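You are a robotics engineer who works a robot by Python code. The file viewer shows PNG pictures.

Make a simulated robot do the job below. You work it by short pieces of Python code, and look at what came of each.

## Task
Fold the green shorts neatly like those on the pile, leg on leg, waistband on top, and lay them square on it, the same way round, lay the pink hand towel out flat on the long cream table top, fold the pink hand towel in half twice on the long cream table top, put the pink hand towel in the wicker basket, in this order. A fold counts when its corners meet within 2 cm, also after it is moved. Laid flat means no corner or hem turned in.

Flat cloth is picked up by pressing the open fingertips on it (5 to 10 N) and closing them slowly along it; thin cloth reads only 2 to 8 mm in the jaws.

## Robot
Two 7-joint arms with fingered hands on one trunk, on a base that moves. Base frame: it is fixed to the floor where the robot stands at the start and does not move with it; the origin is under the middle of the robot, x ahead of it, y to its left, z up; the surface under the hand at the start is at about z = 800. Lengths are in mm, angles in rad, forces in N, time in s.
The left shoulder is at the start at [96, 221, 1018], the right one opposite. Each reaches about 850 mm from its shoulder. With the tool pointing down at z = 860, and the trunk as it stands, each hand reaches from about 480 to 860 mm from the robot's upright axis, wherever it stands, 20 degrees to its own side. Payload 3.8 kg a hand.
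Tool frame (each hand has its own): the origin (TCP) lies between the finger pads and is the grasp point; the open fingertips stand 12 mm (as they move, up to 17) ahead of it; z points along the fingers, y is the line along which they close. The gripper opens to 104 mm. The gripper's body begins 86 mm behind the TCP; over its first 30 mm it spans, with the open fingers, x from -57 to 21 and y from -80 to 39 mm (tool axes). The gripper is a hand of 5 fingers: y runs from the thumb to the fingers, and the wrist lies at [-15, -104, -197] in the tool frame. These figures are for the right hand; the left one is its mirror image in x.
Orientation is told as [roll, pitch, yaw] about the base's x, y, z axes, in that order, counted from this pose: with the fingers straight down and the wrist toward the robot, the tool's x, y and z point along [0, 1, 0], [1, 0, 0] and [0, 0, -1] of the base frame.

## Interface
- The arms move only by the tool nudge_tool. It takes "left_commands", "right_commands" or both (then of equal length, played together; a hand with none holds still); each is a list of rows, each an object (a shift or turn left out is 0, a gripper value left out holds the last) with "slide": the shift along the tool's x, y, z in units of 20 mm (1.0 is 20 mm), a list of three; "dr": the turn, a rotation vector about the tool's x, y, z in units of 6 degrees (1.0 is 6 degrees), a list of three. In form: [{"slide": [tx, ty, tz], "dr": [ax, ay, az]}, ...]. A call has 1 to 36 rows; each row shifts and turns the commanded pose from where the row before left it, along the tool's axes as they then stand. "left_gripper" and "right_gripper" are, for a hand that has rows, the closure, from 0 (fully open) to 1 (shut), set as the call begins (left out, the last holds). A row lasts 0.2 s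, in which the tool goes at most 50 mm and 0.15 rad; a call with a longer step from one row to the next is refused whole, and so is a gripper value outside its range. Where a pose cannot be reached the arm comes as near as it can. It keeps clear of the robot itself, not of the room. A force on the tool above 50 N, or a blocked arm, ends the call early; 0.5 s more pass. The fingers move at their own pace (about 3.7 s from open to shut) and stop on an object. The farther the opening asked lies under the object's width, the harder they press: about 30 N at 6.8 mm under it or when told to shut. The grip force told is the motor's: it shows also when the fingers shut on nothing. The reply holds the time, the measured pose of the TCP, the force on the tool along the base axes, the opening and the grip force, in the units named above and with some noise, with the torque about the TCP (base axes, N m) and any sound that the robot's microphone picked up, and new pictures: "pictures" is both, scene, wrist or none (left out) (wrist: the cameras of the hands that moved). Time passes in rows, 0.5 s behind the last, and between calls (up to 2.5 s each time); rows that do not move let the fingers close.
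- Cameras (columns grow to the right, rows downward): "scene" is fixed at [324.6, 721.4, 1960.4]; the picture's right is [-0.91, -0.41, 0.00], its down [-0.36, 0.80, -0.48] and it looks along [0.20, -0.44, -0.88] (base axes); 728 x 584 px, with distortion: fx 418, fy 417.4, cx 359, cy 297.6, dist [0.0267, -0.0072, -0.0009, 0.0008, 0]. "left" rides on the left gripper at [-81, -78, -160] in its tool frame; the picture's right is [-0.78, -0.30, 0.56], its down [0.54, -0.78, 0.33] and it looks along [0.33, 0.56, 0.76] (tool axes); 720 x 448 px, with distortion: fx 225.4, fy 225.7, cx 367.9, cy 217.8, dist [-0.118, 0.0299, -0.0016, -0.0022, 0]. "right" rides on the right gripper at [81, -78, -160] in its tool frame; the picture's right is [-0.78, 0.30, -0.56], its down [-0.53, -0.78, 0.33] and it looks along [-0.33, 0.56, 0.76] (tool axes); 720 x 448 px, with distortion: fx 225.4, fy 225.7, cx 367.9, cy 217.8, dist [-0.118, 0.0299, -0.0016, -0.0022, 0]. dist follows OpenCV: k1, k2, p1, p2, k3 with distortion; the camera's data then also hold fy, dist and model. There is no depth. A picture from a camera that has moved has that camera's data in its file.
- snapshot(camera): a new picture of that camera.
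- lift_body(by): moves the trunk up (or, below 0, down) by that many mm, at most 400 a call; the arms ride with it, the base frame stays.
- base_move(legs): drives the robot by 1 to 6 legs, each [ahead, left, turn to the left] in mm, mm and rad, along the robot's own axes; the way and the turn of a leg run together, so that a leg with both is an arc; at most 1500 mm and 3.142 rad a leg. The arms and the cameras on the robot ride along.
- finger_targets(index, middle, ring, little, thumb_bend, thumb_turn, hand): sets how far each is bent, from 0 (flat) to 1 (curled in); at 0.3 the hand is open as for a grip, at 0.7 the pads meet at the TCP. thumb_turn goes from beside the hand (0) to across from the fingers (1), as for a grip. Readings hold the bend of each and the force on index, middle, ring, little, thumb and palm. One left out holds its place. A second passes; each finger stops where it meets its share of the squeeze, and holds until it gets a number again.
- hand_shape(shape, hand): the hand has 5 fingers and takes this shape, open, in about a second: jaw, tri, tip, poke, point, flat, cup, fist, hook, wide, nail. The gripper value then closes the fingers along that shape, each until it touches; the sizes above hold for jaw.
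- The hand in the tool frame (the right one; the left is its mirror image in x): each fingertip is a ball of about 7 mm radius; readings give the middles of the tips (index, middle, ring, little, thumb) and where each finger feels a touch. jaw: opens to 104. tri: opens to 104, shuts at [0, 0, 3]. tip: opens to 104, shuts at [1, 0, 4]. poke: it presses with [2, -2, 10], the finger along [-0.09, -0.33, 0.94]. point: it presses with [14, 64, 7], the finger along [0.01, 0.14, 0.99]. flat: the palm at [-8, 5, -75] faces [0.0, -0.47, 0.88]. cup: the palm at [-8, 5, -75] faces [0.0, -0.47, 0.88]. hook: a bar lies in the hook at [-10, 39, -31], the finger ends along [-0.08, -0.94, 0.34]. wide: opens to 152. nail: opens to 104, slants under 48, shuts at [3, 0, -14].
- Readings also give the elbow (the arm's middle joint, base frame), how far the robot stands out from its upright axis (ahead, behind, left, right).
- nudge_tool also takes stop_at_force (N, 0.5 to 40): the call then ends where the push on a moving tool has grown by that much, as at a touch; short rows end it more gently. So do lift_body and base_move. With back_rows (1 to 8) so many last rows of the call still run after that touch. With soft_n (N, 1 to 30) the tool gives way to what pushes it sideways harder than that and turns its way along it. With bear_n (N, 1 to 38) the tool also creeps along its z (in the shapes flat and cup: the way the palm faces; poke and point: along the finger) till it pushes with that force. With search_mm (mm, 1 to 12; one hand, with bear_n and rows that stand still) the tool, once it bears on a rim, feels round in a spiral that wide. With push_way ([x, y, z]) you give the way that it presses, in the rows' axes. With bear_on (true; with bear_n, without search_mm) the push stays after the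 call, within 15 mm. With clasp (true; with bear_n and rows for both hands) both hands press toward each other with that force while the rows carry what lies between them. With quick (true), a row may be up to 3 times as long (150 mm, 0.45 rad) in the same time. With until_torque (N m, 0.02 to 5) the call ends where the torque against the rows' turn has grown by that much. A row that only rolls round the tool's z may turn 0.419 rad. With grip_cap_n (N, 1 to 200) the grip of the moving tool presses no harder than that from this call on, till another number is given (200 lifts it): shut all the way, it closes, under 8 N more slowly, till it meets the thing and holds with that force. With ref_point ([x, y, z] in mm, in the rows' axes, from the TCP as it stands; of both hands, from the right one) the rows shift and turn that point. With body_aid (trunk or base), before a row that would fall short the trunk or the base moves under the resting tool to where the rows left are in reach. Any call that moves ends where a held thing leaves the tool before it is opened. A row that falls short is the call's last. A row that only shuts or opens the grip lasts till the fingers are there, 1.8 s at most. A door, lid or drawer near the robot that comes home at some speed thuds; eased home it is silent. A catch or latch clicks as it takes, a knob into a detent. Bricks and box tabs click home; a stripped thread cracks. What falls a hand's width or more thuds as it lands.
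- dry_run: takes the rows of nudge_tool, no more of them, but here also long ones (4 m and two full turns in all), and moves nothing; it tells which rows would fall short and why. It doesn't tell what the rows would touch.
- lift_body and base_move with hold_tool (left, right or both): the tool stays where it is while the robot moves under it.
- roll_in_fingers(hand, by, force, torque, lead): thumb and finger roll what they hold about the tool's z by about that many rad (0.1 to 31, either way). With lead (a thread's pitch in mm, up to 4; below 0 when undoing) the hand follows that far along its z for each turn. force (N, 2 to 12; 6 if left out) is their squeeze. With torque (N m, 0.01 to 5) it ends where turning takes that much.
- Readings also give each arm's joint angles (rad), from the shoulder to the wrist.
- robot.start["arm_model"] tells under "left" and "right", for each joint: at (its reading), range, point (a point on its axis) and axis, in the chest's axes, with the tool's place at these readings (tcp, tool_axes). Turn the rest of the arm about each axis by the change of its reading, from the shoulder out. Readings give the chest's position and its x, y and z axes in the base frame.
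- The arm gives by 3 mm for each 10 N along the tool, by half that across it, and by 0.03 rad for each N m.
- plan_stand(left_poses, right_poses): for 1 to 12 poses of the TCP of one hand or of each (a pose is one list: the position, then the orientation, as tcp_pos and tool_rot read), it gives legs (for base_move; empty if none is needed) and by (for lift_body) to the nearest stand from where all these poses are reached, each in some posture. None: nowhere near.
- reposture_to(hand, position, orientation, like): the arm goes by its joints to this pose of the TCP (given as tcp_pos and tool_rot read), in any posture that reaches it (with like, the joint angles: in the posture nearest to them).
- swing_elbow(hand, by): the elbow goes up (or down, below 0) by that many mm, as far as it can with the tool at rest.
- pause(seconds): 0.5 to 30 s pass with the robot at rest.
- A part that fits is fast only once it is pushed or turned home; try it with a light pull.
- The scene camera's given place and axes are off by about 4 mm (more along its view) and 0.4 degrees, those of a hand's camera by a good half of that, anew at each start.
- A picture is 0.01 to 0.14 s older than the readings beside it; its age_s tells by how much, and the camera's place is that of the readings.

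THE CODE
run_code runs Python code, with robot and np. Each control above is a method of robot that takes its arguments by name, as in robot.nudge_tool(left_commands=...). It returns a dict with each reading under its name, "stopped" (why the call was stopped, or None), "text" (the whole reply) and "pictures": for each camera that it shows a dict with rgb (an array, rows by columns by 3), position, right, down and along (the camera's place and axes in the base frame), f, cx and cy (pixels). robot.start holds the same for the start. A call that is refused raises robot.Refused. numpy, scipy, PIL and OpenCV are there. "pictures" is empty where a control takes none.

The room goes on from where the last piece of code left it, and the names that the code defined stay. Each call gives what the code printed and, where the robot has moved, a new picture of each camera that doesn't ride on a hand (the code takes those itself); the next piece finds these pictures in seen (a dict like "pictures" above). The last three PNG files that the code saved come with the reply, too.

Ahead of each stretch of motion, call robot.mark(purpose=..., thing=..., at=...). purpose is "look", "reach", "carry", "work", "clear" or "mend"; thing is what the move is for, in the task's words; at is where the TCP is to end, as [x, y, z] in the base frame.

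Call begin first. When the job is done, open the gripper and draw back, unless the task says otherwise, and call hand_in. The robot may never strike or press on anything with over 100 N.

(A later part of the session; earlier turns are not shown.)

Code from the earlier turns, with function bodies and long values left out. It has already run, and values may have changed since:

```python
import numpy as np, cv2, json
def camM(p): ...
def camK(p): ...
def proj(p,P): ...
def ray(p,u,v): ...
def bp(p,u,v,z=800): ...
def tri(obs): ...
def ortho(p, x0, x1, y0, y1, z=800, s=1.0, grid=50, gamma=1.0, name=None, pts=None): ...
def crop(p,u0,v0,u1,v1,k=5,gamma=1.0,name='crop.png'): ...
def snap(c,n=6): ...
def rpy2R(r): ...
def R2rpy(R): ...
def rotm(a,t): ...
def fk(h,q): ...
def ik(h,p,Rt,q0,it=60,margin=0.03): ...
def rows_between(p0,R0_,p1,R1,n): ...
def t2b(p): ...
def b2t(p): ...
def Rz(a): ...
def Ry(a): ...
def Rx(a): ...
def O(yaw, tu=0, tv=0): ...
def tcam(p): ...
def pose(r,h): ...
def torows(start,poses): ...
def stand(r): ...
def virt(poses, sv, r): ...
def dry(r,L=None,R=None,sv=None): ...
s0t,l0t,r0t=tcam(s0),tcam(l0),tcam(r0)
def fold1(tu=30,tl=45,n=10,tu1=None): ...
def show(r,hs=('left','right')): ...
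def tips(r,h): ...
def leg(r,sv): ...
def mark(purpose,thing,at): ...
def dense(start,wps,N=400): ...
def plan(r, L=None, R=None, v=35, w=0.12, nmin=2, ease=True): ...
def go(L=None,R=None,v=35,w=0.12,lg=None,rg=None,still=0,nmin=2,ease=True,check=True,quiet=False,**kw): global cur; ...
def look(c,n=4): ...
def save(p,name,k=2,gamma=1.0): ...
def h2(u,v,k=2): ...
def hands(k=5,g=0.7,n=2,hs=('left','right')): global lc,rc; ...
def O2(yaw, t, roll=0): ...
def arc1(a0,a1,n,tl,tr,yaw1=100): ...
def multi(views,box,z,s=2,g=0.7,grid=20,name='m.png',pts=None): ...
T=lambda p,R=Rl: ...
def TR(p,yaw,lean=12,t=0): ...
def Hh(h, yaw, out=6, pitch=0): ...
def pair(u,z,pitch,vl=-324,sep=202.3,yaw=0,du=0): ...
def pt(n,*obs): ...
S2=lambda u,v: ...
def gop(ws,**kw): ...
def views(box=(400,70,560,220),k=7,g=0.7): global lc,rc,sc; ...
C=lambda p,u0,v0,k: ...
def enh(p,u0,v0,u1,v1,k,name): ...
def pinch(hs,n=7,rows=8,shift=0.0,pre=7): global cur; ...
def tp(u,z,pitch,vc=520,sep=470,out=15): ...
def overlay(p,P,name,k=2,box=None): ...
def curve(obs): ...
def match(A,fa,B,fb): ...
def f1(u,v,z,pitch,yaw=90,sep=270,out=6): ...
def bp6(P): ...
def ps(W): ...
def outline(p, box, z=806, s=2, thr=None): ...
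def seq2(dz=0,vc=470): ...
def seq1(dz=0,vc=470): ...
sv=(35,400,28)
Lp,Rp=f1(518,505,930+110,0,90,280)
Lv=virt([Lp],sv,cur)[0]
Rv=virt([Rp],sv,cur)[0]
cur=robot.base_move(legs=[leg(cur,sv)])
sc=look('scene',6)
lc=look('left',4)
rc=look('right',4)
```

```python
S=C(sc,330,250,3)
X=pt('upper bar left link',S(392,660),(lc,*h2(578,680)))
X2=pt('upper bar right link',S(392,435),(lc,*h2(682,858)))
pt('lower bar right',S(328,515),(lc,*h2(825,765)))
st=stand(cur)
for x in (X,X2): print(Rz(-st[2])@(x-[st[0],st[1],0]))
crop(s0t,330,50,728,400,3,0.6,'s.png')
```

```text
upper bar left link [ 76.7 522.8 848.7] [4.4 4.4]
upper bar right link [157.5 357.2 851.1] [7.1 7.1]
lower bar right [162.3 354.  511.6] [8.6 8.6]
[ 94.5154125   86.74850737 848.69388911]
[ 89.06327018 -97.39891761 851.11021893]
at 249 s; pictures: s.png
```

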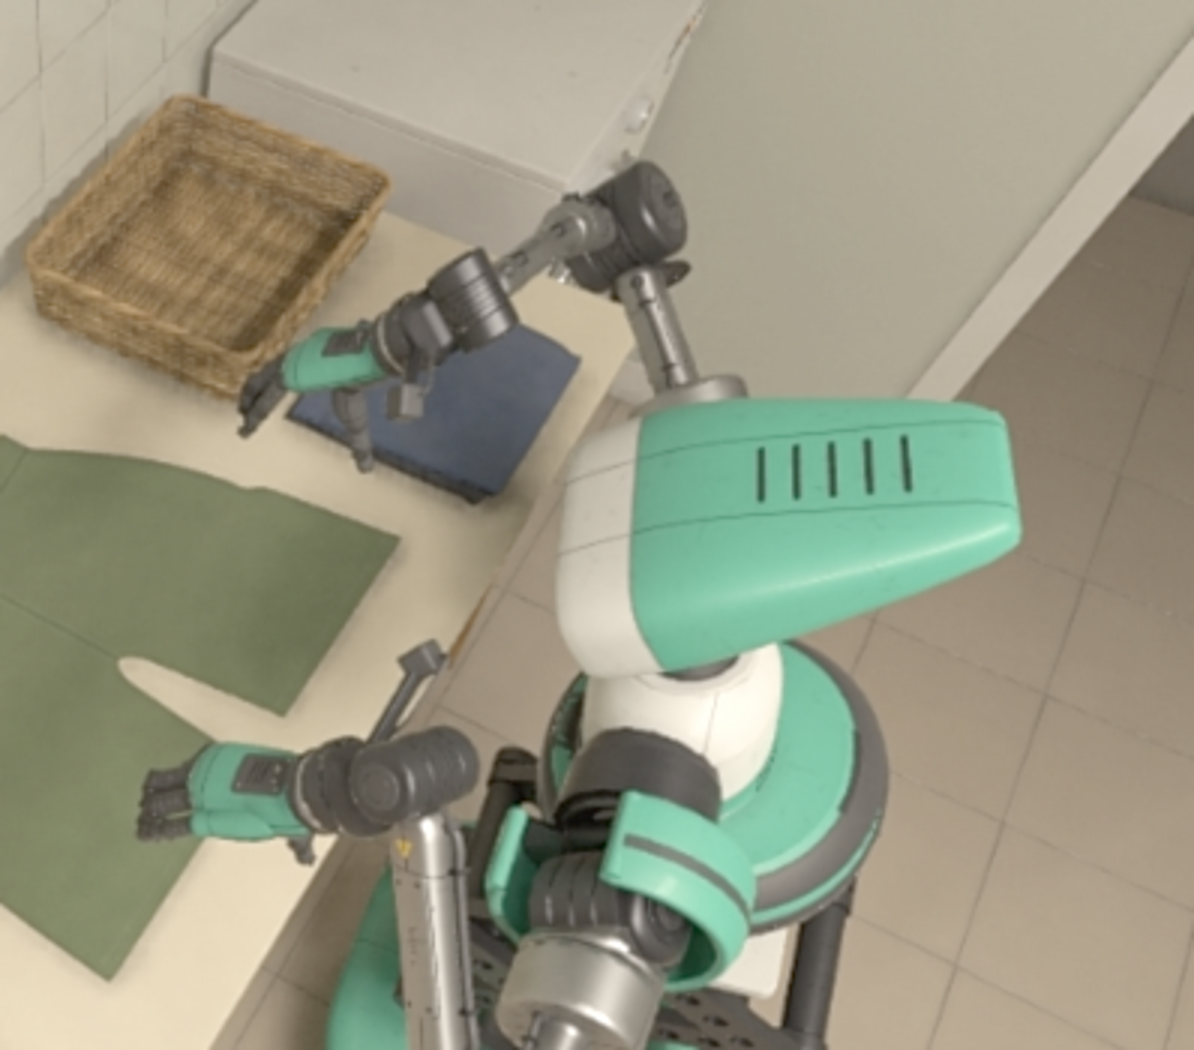

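```python
cur=robot.lift_body(by=-110); show(cur); print(cur['chest axes'],cur['chest position'])
sc=look('scene',6); lc=look('left',4); rc=look('right',4)
multi([sc,lc,rc],(300,720,200,820),805,1,0.8,50,'m.png')
W=seq1(0); print(dry(cur,[w[0] for w in W],[w[1] for w in W]))
```

```text
t 250.6 stopped None stand [ 33.6 401.8  27.7] chest z 1191.7
  left p [376.6 504.  932.5] z [ 0.11 -0.   -0.99] y [ 0.01  1.   -0.  ] F [ 0.1  0.3 -0.6] w 59.3 g 0.1 ff [0.0, 0.0, 0.1, 0.0, 0.0, 0.0] elb [ 241.  711. 1182.]
  right p [657.6 502.6 931.3] z [-0.11  0.   -0.99] y [0. 1. 0.] F [-0.1 -0.1  0. ] w 59.3 g 0.0 ff [0.0, 0.1, 0.1, 0.0, 0.0, 0.0] elb [ 432.  209. 1057.]
[[0.9393, 0.3286, -0.0988], [-0.3302, 0.9439, 0.0], [0.0932, 0.0326, 0.9951]] [89.6, 389.5, 1191.7]
every row is in reach
at 251 s; pictures: scene, m.png
```

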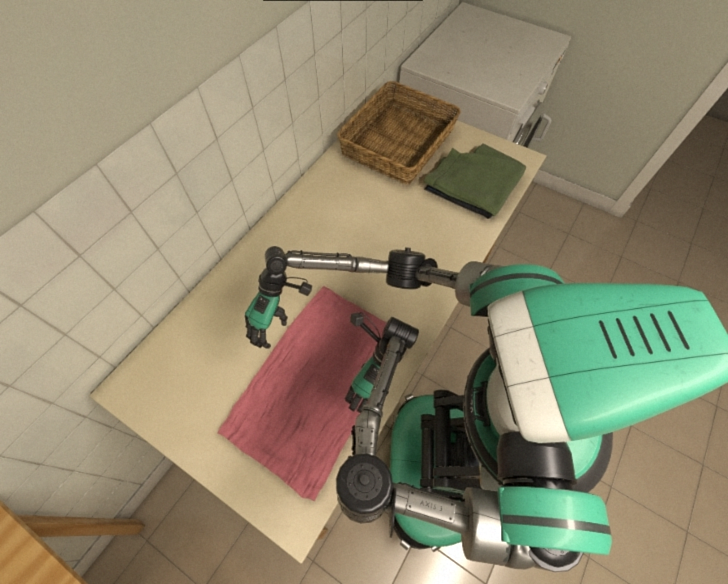

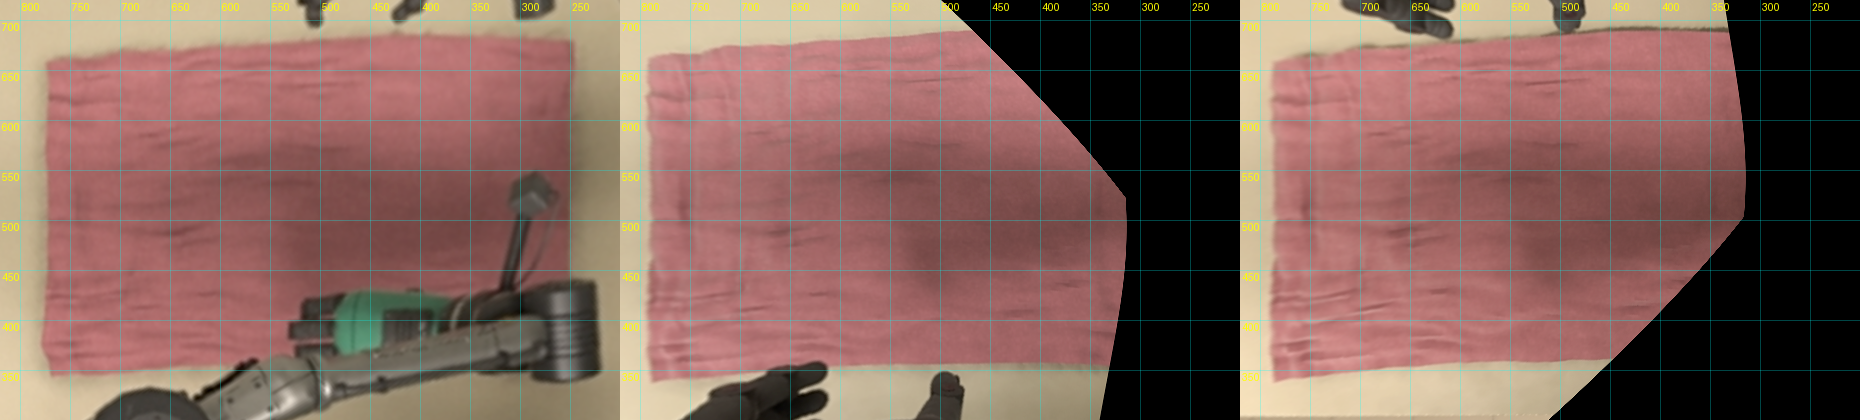

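```python
mark('reach','pink hand towel',(658,517,824))
Lp,Rp=f1(518,518,826,0,90,280,out=5)
go(L=[Lp],R=[Rp],v=22,still=1)
sc=look('scene',8); lc=look('left',4); rc=look('right',4)
P=list(tips(cur,'left'))+list(tips(cur,'right'))
print(np.round(P,1))
ortho(sc,320,720,400,640,z=820,s=4,grid=20,gamma=0.6,name='s.png',pts=P)
multi([lc,rc],(330,720,420,800),808,2,0.8,20,'m.png')
```

```text
t 252.3 stopped None stand [ 33.5 401.7  27.7] chest z 1193.0
  left p [377.  517.3 824.9] z [ 0.09 -0.   -1.  ] y [-0.  1. -0.] F [ 0.3  0.2 -0.1] w 59.3 g 0.0 ff [0.0, 0.0, 0.0, 0.0, 0.0, 0.0] elb [ 231.  708. 1113.]
  right p [657.3 518.  824.3] z [-0.09  0.   -1.  ] y [0. 1. 0.] F [ 0.1 -0.1  0.3] w 59.3 g 0.0 ff [0.1, 0.0, 0.0, 0.0, 0.0, 0.1] elb [ 416.  231. 1031.]
  > left joints allow a turn about the tool's z of: [6.283, -0.175]
  > right joints allow a turn about the tool's z of: [2.269, -0.349]
[[383.  554.6 820.3]
 [367.  554.  819.6]
 [348.9 554.4 823.1]
 [332.8 556.6 833.1]
 [377.4 479.3 822.6]
 [650.9 555.2 820.2]
 [667.7 555.  819.1]
 [685.  556.2 822. ]
 [701.5 557.4 832.2]
 [656.  480.  822. ]]
at 252 s; pictures: scene, s.png, m.png
```

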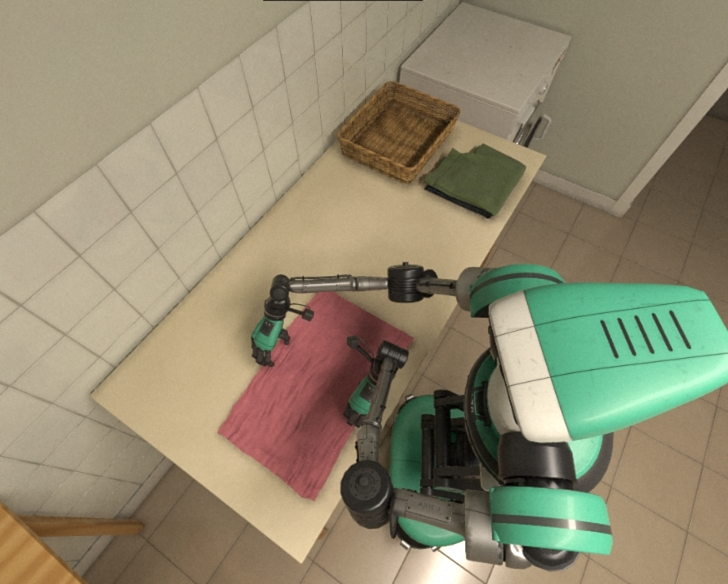

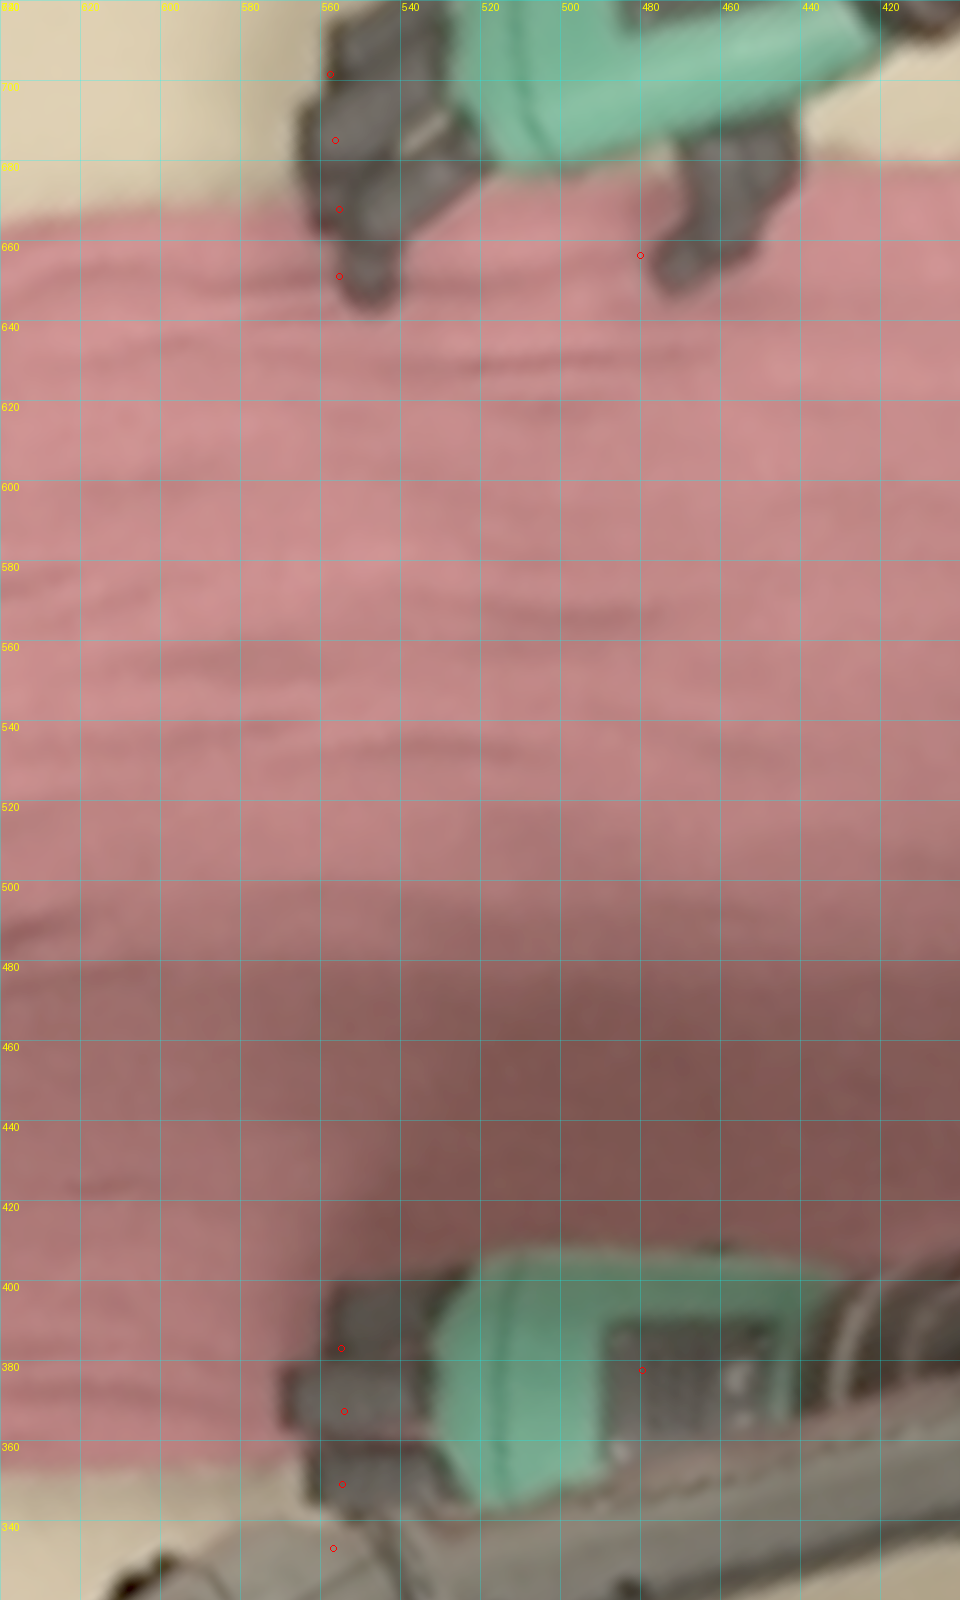

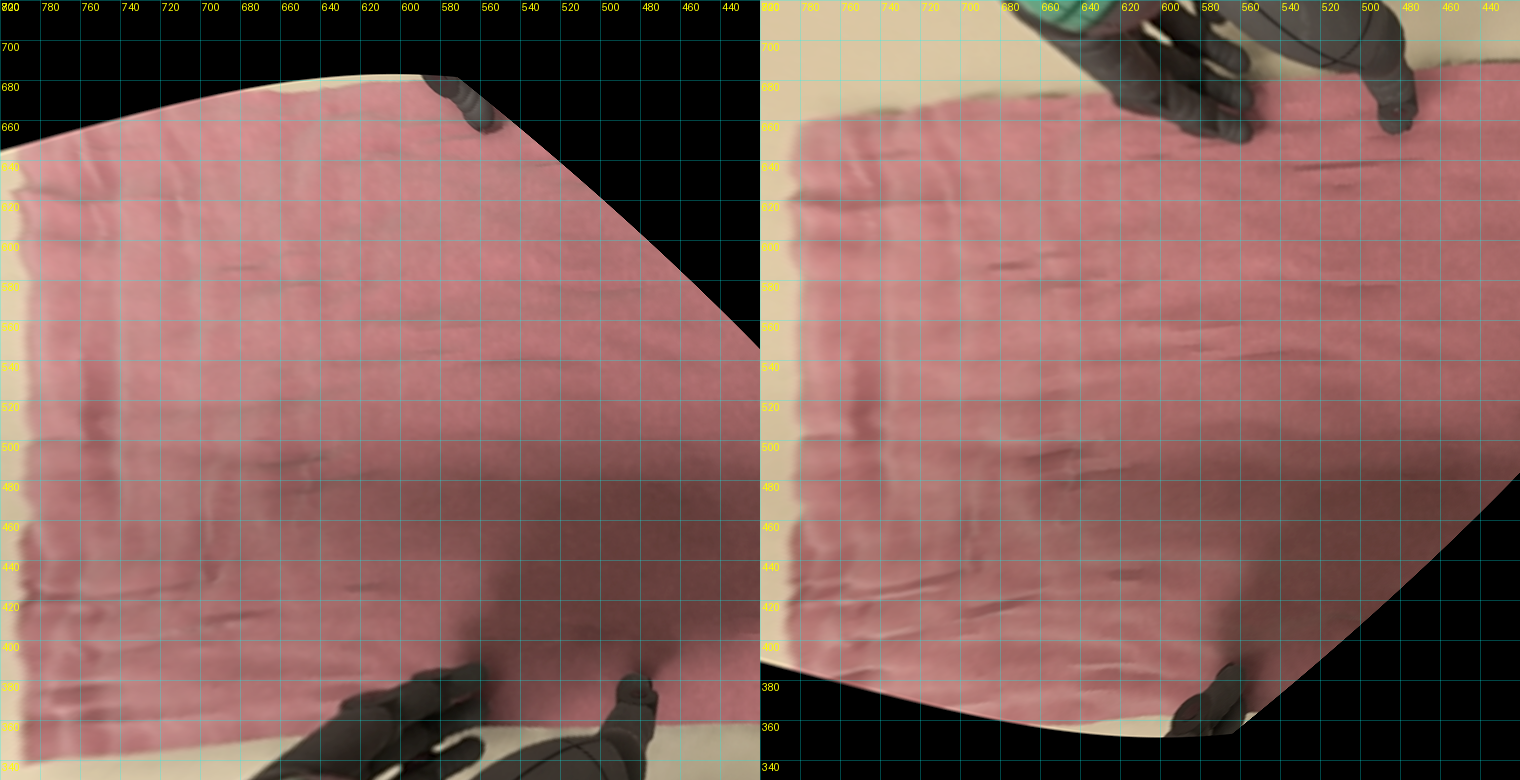

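```python
mark('reach','pink hand towel',(657,522,814))
cur=robot.nudge_tool(left_commands=[dict(slide=[0,4/20,0])]+[{}]*7,right_commands=[dict(slide=[0,4.5/20,0])]+[{}]*7,bear_n=7)
show(cur)
for h in ('left','right'): print(h,tips(cur,h).round(1)[[0,1,4]].tolist())
cur=robot.nudge_tool(left_commands=[{}]*10,right_commands=[{}]*10,bear_n=7,left_gripper=1,right_gripper=1)
show(cur)
for h in ('left','right'): print(h,cur[h+'_fingertips'])
sc=look('scene',6)
ortho(sc,280,800,200,850,z=807,s=2,grid=50,gamma=0.7,name='s.png')
hands()
```

```text
t 254.7 stopped None stand [ 33.5 401.7  27.7] chest z 1193.0
  left p [377.4 521.8 814.8] z [ 0.09  0.   -1.  ] y [-0.  1.  0.] F [1.1 0.1 5.8] w 60.1 g 0.2 ff [0.0, 0.0, 0.0, 0.0, 0.0, 0.1] elb [ 229.  709. 1108.]
  right p [656.5 523.2 817.1] z [-0.09  0.01 -1.  ] y [0.   1.   0.01] F [0.3 1.1 6.7] w 49.1 g 5.1 ff [0.0, 0.0, 0.1, 0.0, 0.0, 0.0] elb [ 415.  236. 1029.]
  > left_mean force: [0.19, 0.16, 4.12]
  > right_mean force: [1.15, -0.05, 4.83]
  > left joints allow a turn about the tool's z of: [6.283, -0.175]
  > right joints allow a turn about the tool's z of: [2.269, -0.349]
left [[383.4, 559.2, 810.3], [367.5, 558.5, 809.7], [377.9, 483.8, 812.3]]
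right [[650.5, 554.0, 813.4], [667.3, 557.0, 813.4], [656.6, 494.0, 813.4]]
t 260.0 stopped None stand [ 33.5 401.7  27.7] chest z 1193.1
  left p [376.8 521.5 815.5] z [ 0.09 -0.   -1.  ] y [-0.  1. -0.] F [0.1 0.5 7.6] w 0.0 g 29.9 ff [0.0, 0.0, 0.1, 0.1, 0.1, 0.0] elb [ 229.  710. 1108.]
  right p [657.1 523.2 819.1] z [-0.09  0.01 -1.  ] y [0. 1. 0.] F [1.1 1.  6.7] w 1.2 g 29.6 ff [0.0, 0.0, 0.0, 0.0, 0.0, 0.1] elb [ 415.  236. 1030.]
  > left_mean force: [-0.59, 0.62, 7.09]
  > right_mean force: [0.89, 1.03, 7.08]
  > left joints allow a turn about the tool's z of: [6.283, -0.175]
  > right joints allow a turn about the tool's z of: [2.269, -0.349]
left [[-7.3, 2.8, 4.0], [10.0, 4.5, 5.1], [27.1, 0.2, -0.2], [42.7, 1.4, -12.7], [0.3, -13.7, 3.7]]
right [[8.4, 11.2, 4.4], [-10.1, 8.9, 4.6], [-27.7, 1.1, 1.3], [-43.0, 3.4, -12.0], [4.0, -5.0, 0.8]]
at 260 s; pictures: scene, s.png, hands.png
```

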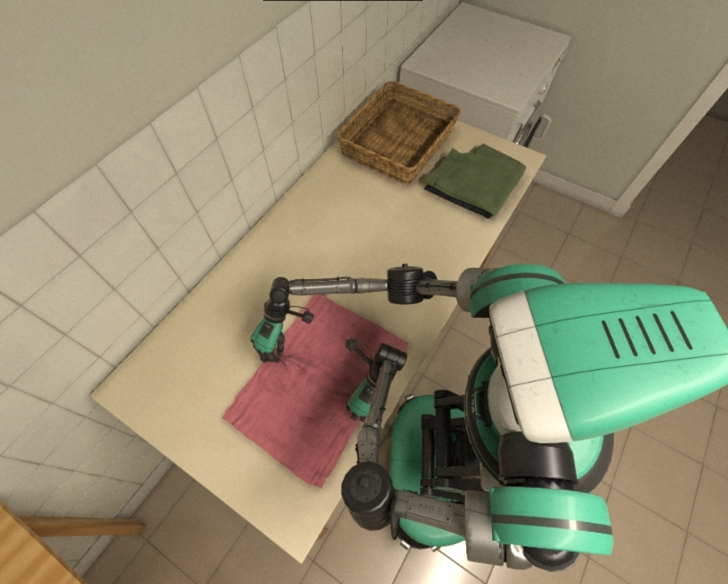

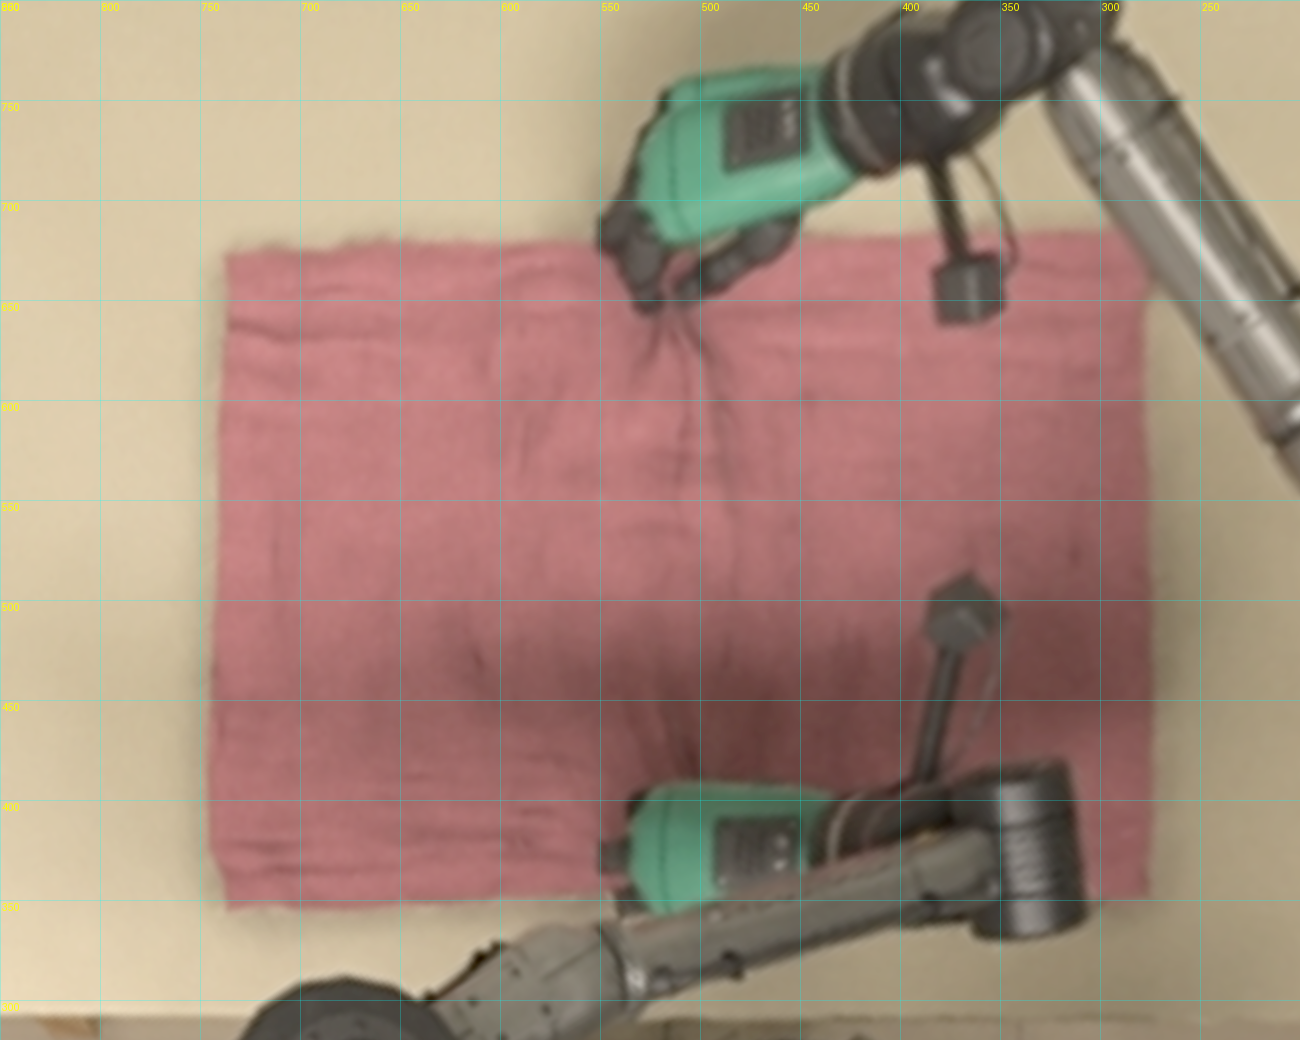

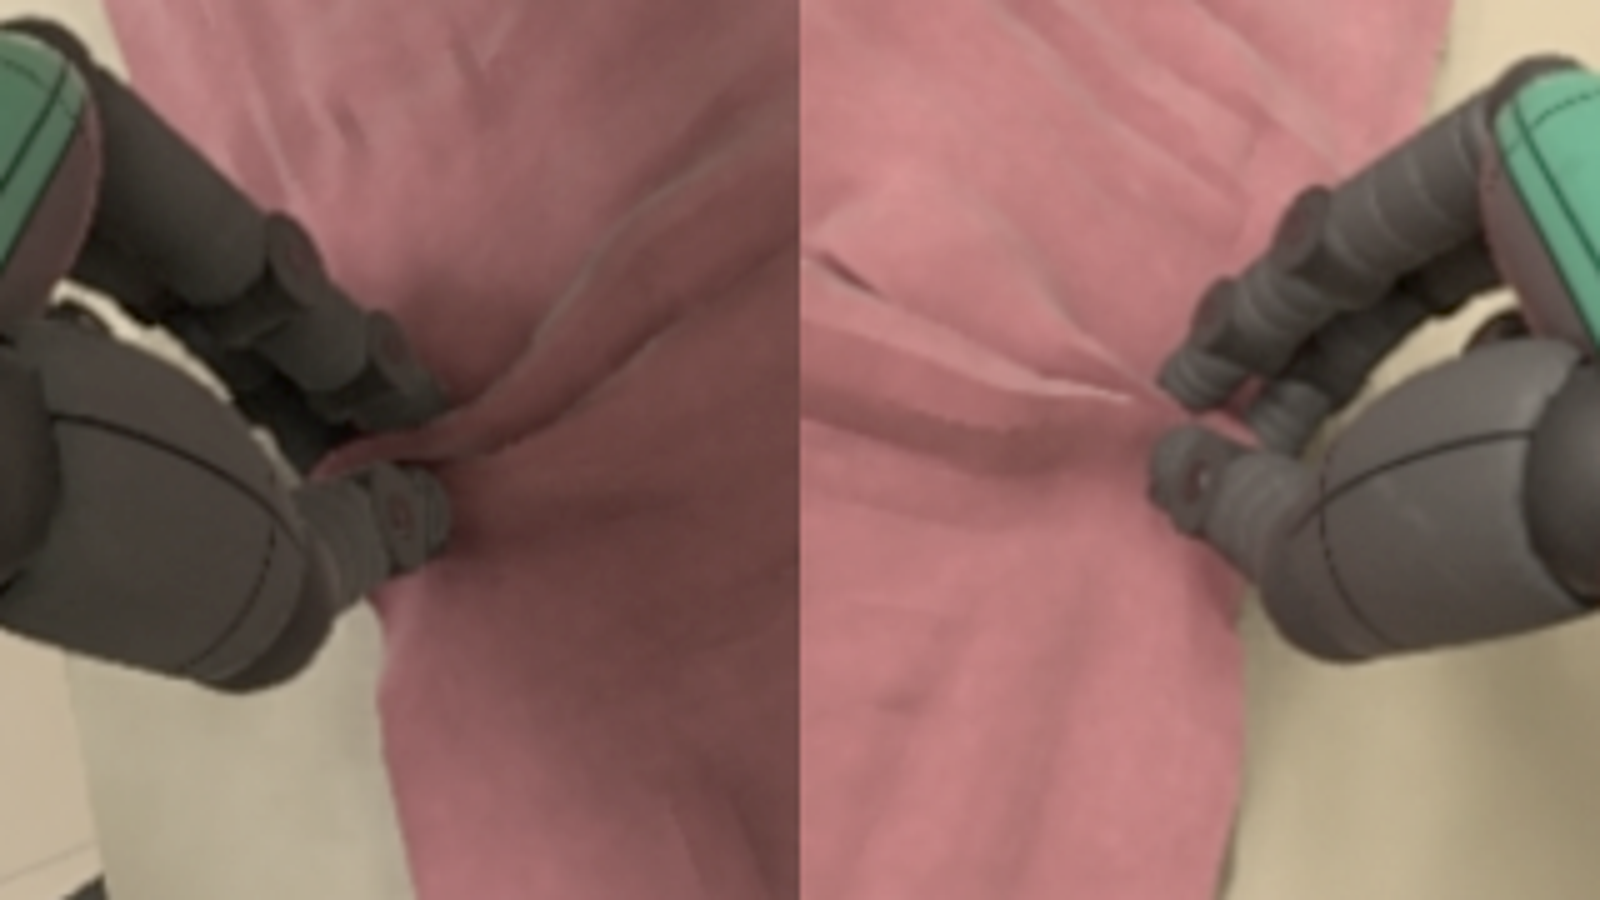

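```python
sc=look('scene',10); lc=look('left',5); rc=look('right',5)
ortho(sc,580,720,420,620,z=813,s=6,grid=20,gamma=0.7,name='s.png',pts=list(tips(cur,'right')))
enh(rc,290,200,430,320,9,'r.png')
multi([lc,rc],(330,720,400,800),808,2,0.8,20,'m.png')
c,r=outline(sc,(300,760,200,850),z=808)
for u in list(range(355,420,15))+list(range(600,681,15)):
    k=c[np.abs(c[:,0]-u)<1]; print('u',u,k[:,1].min(),k[:,1].max())
print(tips(cur,'right').round(1)); print(tips(cur,'left').round(1))
```

```text
u 355 274.5 739.0
u 370 274.0 744.0
u 385 272.5 746.5
u 400 272.0 747.0
u 415 272.0 747.5
u 600 276.5 741.0
u 615 276.0 740.0
u 630 276.0 739.0
u 645 276.5 737.5
u 660 272.5 737.5
u 675 279.0 732.0
[[648.4 534.4 815.5]
 [666.8 532.1 813.7]
 [684.6 524.2 815.4]
 [701.  526.3 827.3]
 [653.  518.2 818.6]]
[[384.4 524.4 812.1]
 [367.2 526.  809.6]
 [349.7 521.6 813.4]
 [333.1 522.8 824.5]
 [376.8 507.8 811.8]]
at 260 s; pictures: s.png, r.png, m.png
```

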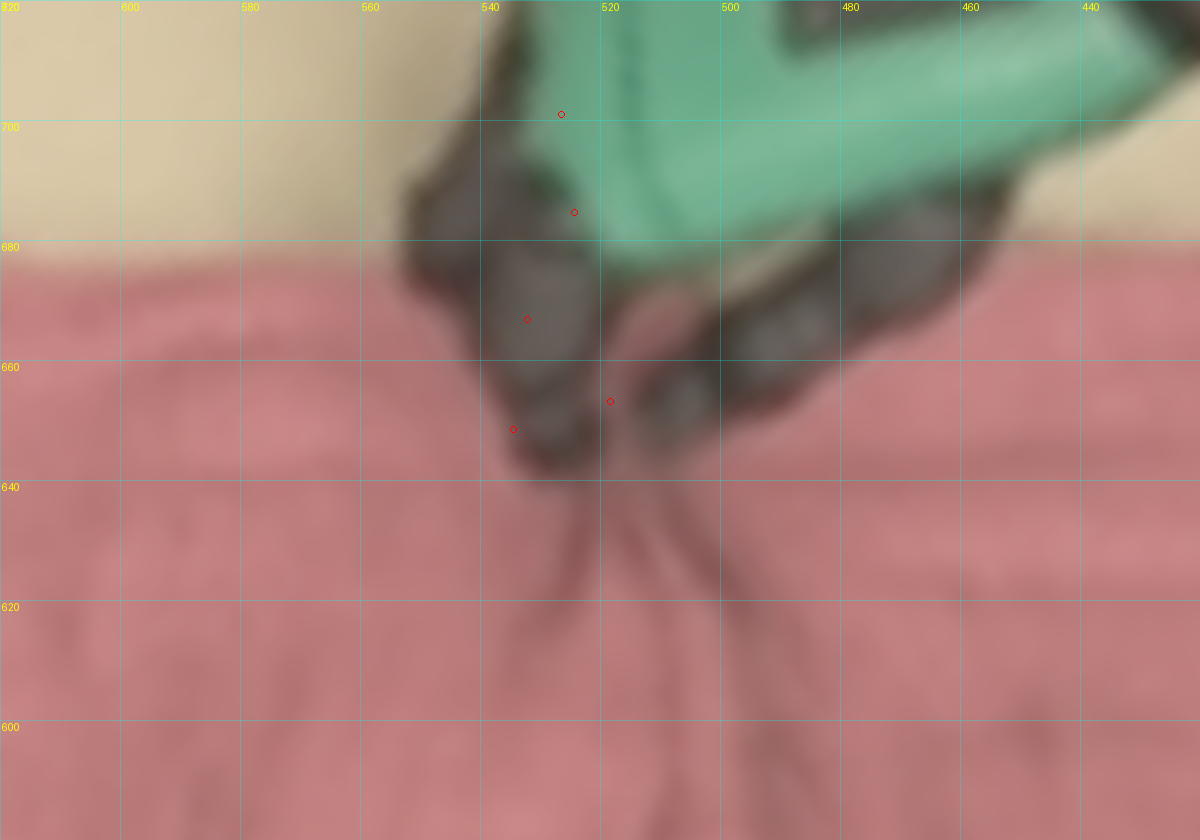

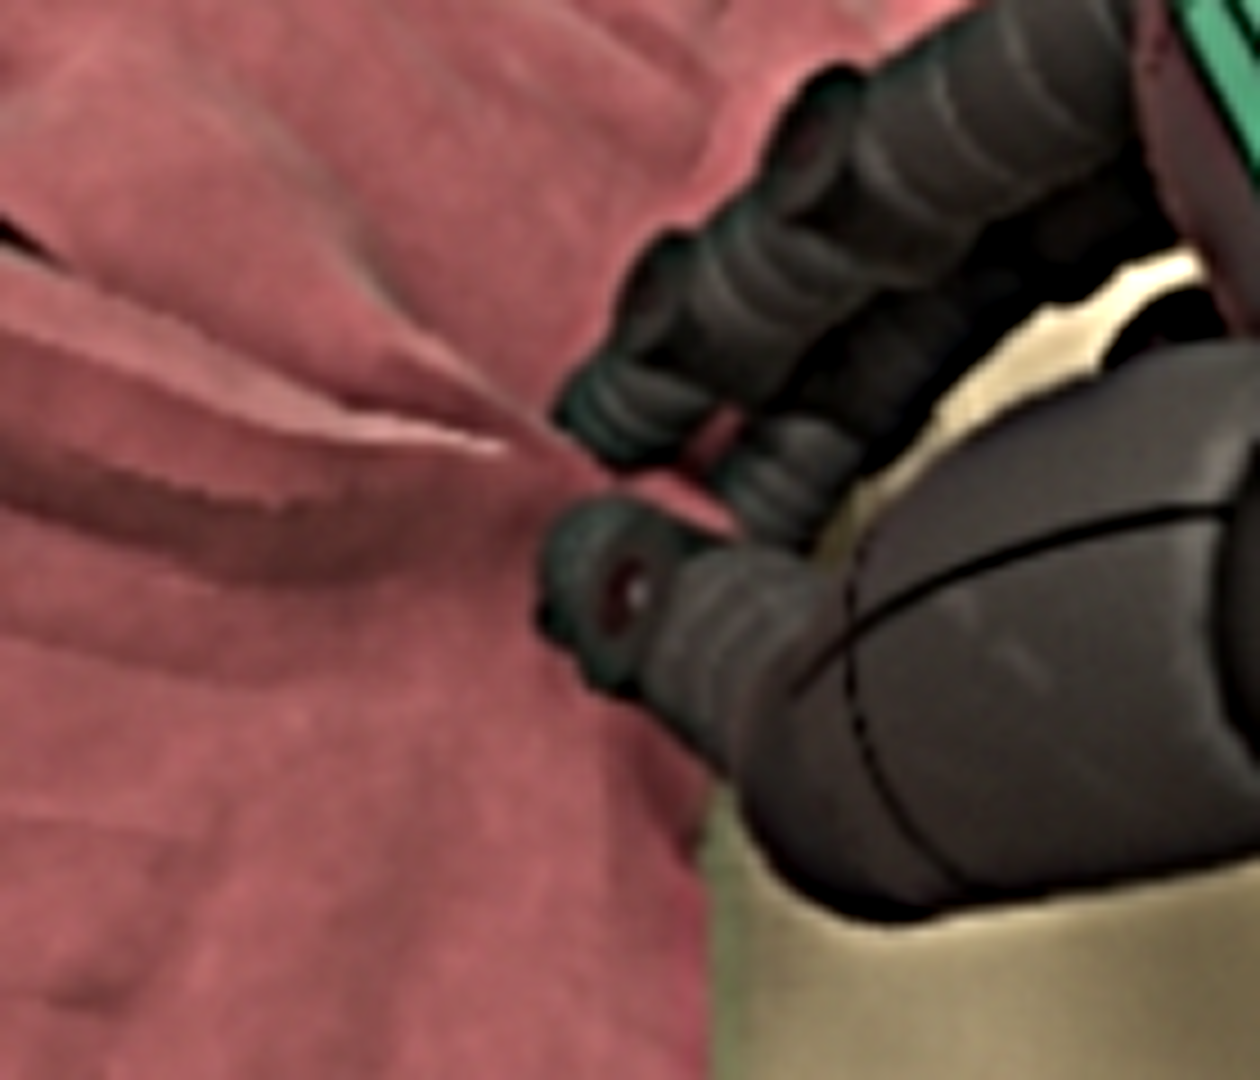

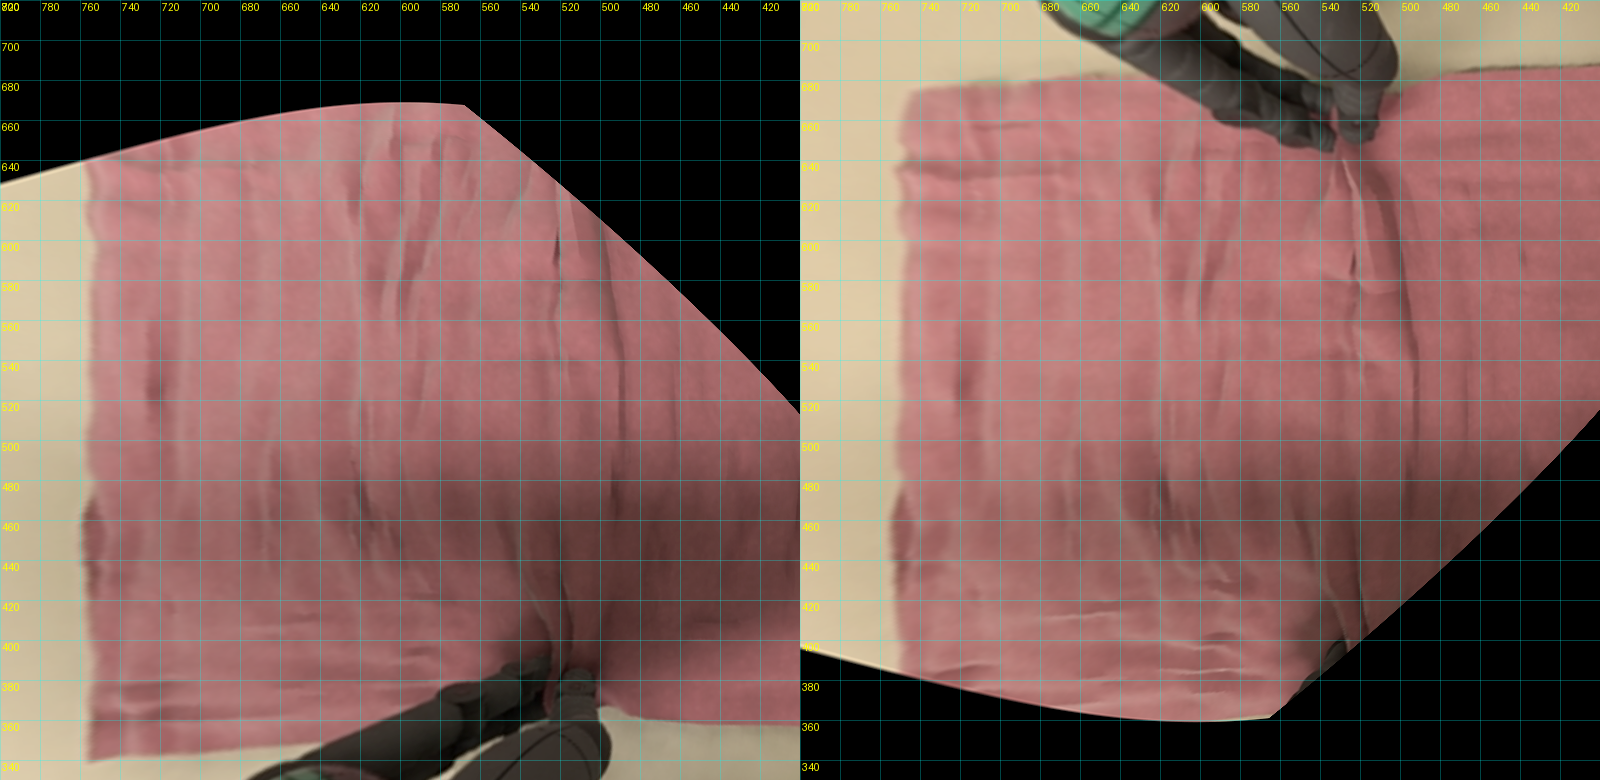

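```python
W=[f1(517,521,930,0,90,281,5),f1(522,521,1060,5,90,283,5),f1(560,515,1092,12,72,283,5),f1(650,495,1092,22,36,283,5),f1(730,470,1085,30,0,283,5)]
mark('work','pink hand towel',(730,329,1085))
go(L=[w[0] for w in W],R=[w[1] for w in W],v=28,w=0.12,still=3)
cur=robot.pause(seconds=0.8)
sc=look('scene',2); lc=look('left',1); rc=look('right',1)
crop(sc,130,180,400,450,4,0.8,'s.png')
crop(lc,320,180,720,448,4,0.8,'l.png')
crop(rc,0,180,400,448,4,0.8,'r.png')
```

```text
t 266.7 stopped None stand [ 33.5 401.7  27.7] chest z 1192.8
  left p [ 731.9  611.4 1082. ] z [ 0.5  -0.08 -0.86] y [0.87 0.04 0.5 ] F [-0.2 -0.7 -1. ] w 0.0 g 30.3 ff [0.1, 0.0, 0.0, 0.0, 0.0, 0.0] elb [ 229.  726. 1247.]
  right p [ 731.   329.7 1081.1] z [ 0.5   0.07 -0.86] y [ 0.87 -0.04  0.5 ] F [-0.1  1.2 -0.4] w 0.0 g 29.7 ff [0.0, 0.1, 0.0, 0.1, 0.1, 0.1] elb [ 370.   82. 1027.]
  > left_mean force: [-0.19, -0.58, -0.9]
  > right_mean force: [0.1, 1.09, -0.34]
  > left joints allow a turn about the tool's z of: [0.0, -1.047]
  > right joints allow a turn about the tool's z of: [3.316, -3.84]
at 268 s; pictures: scene, s.png, l.png, r.png
```

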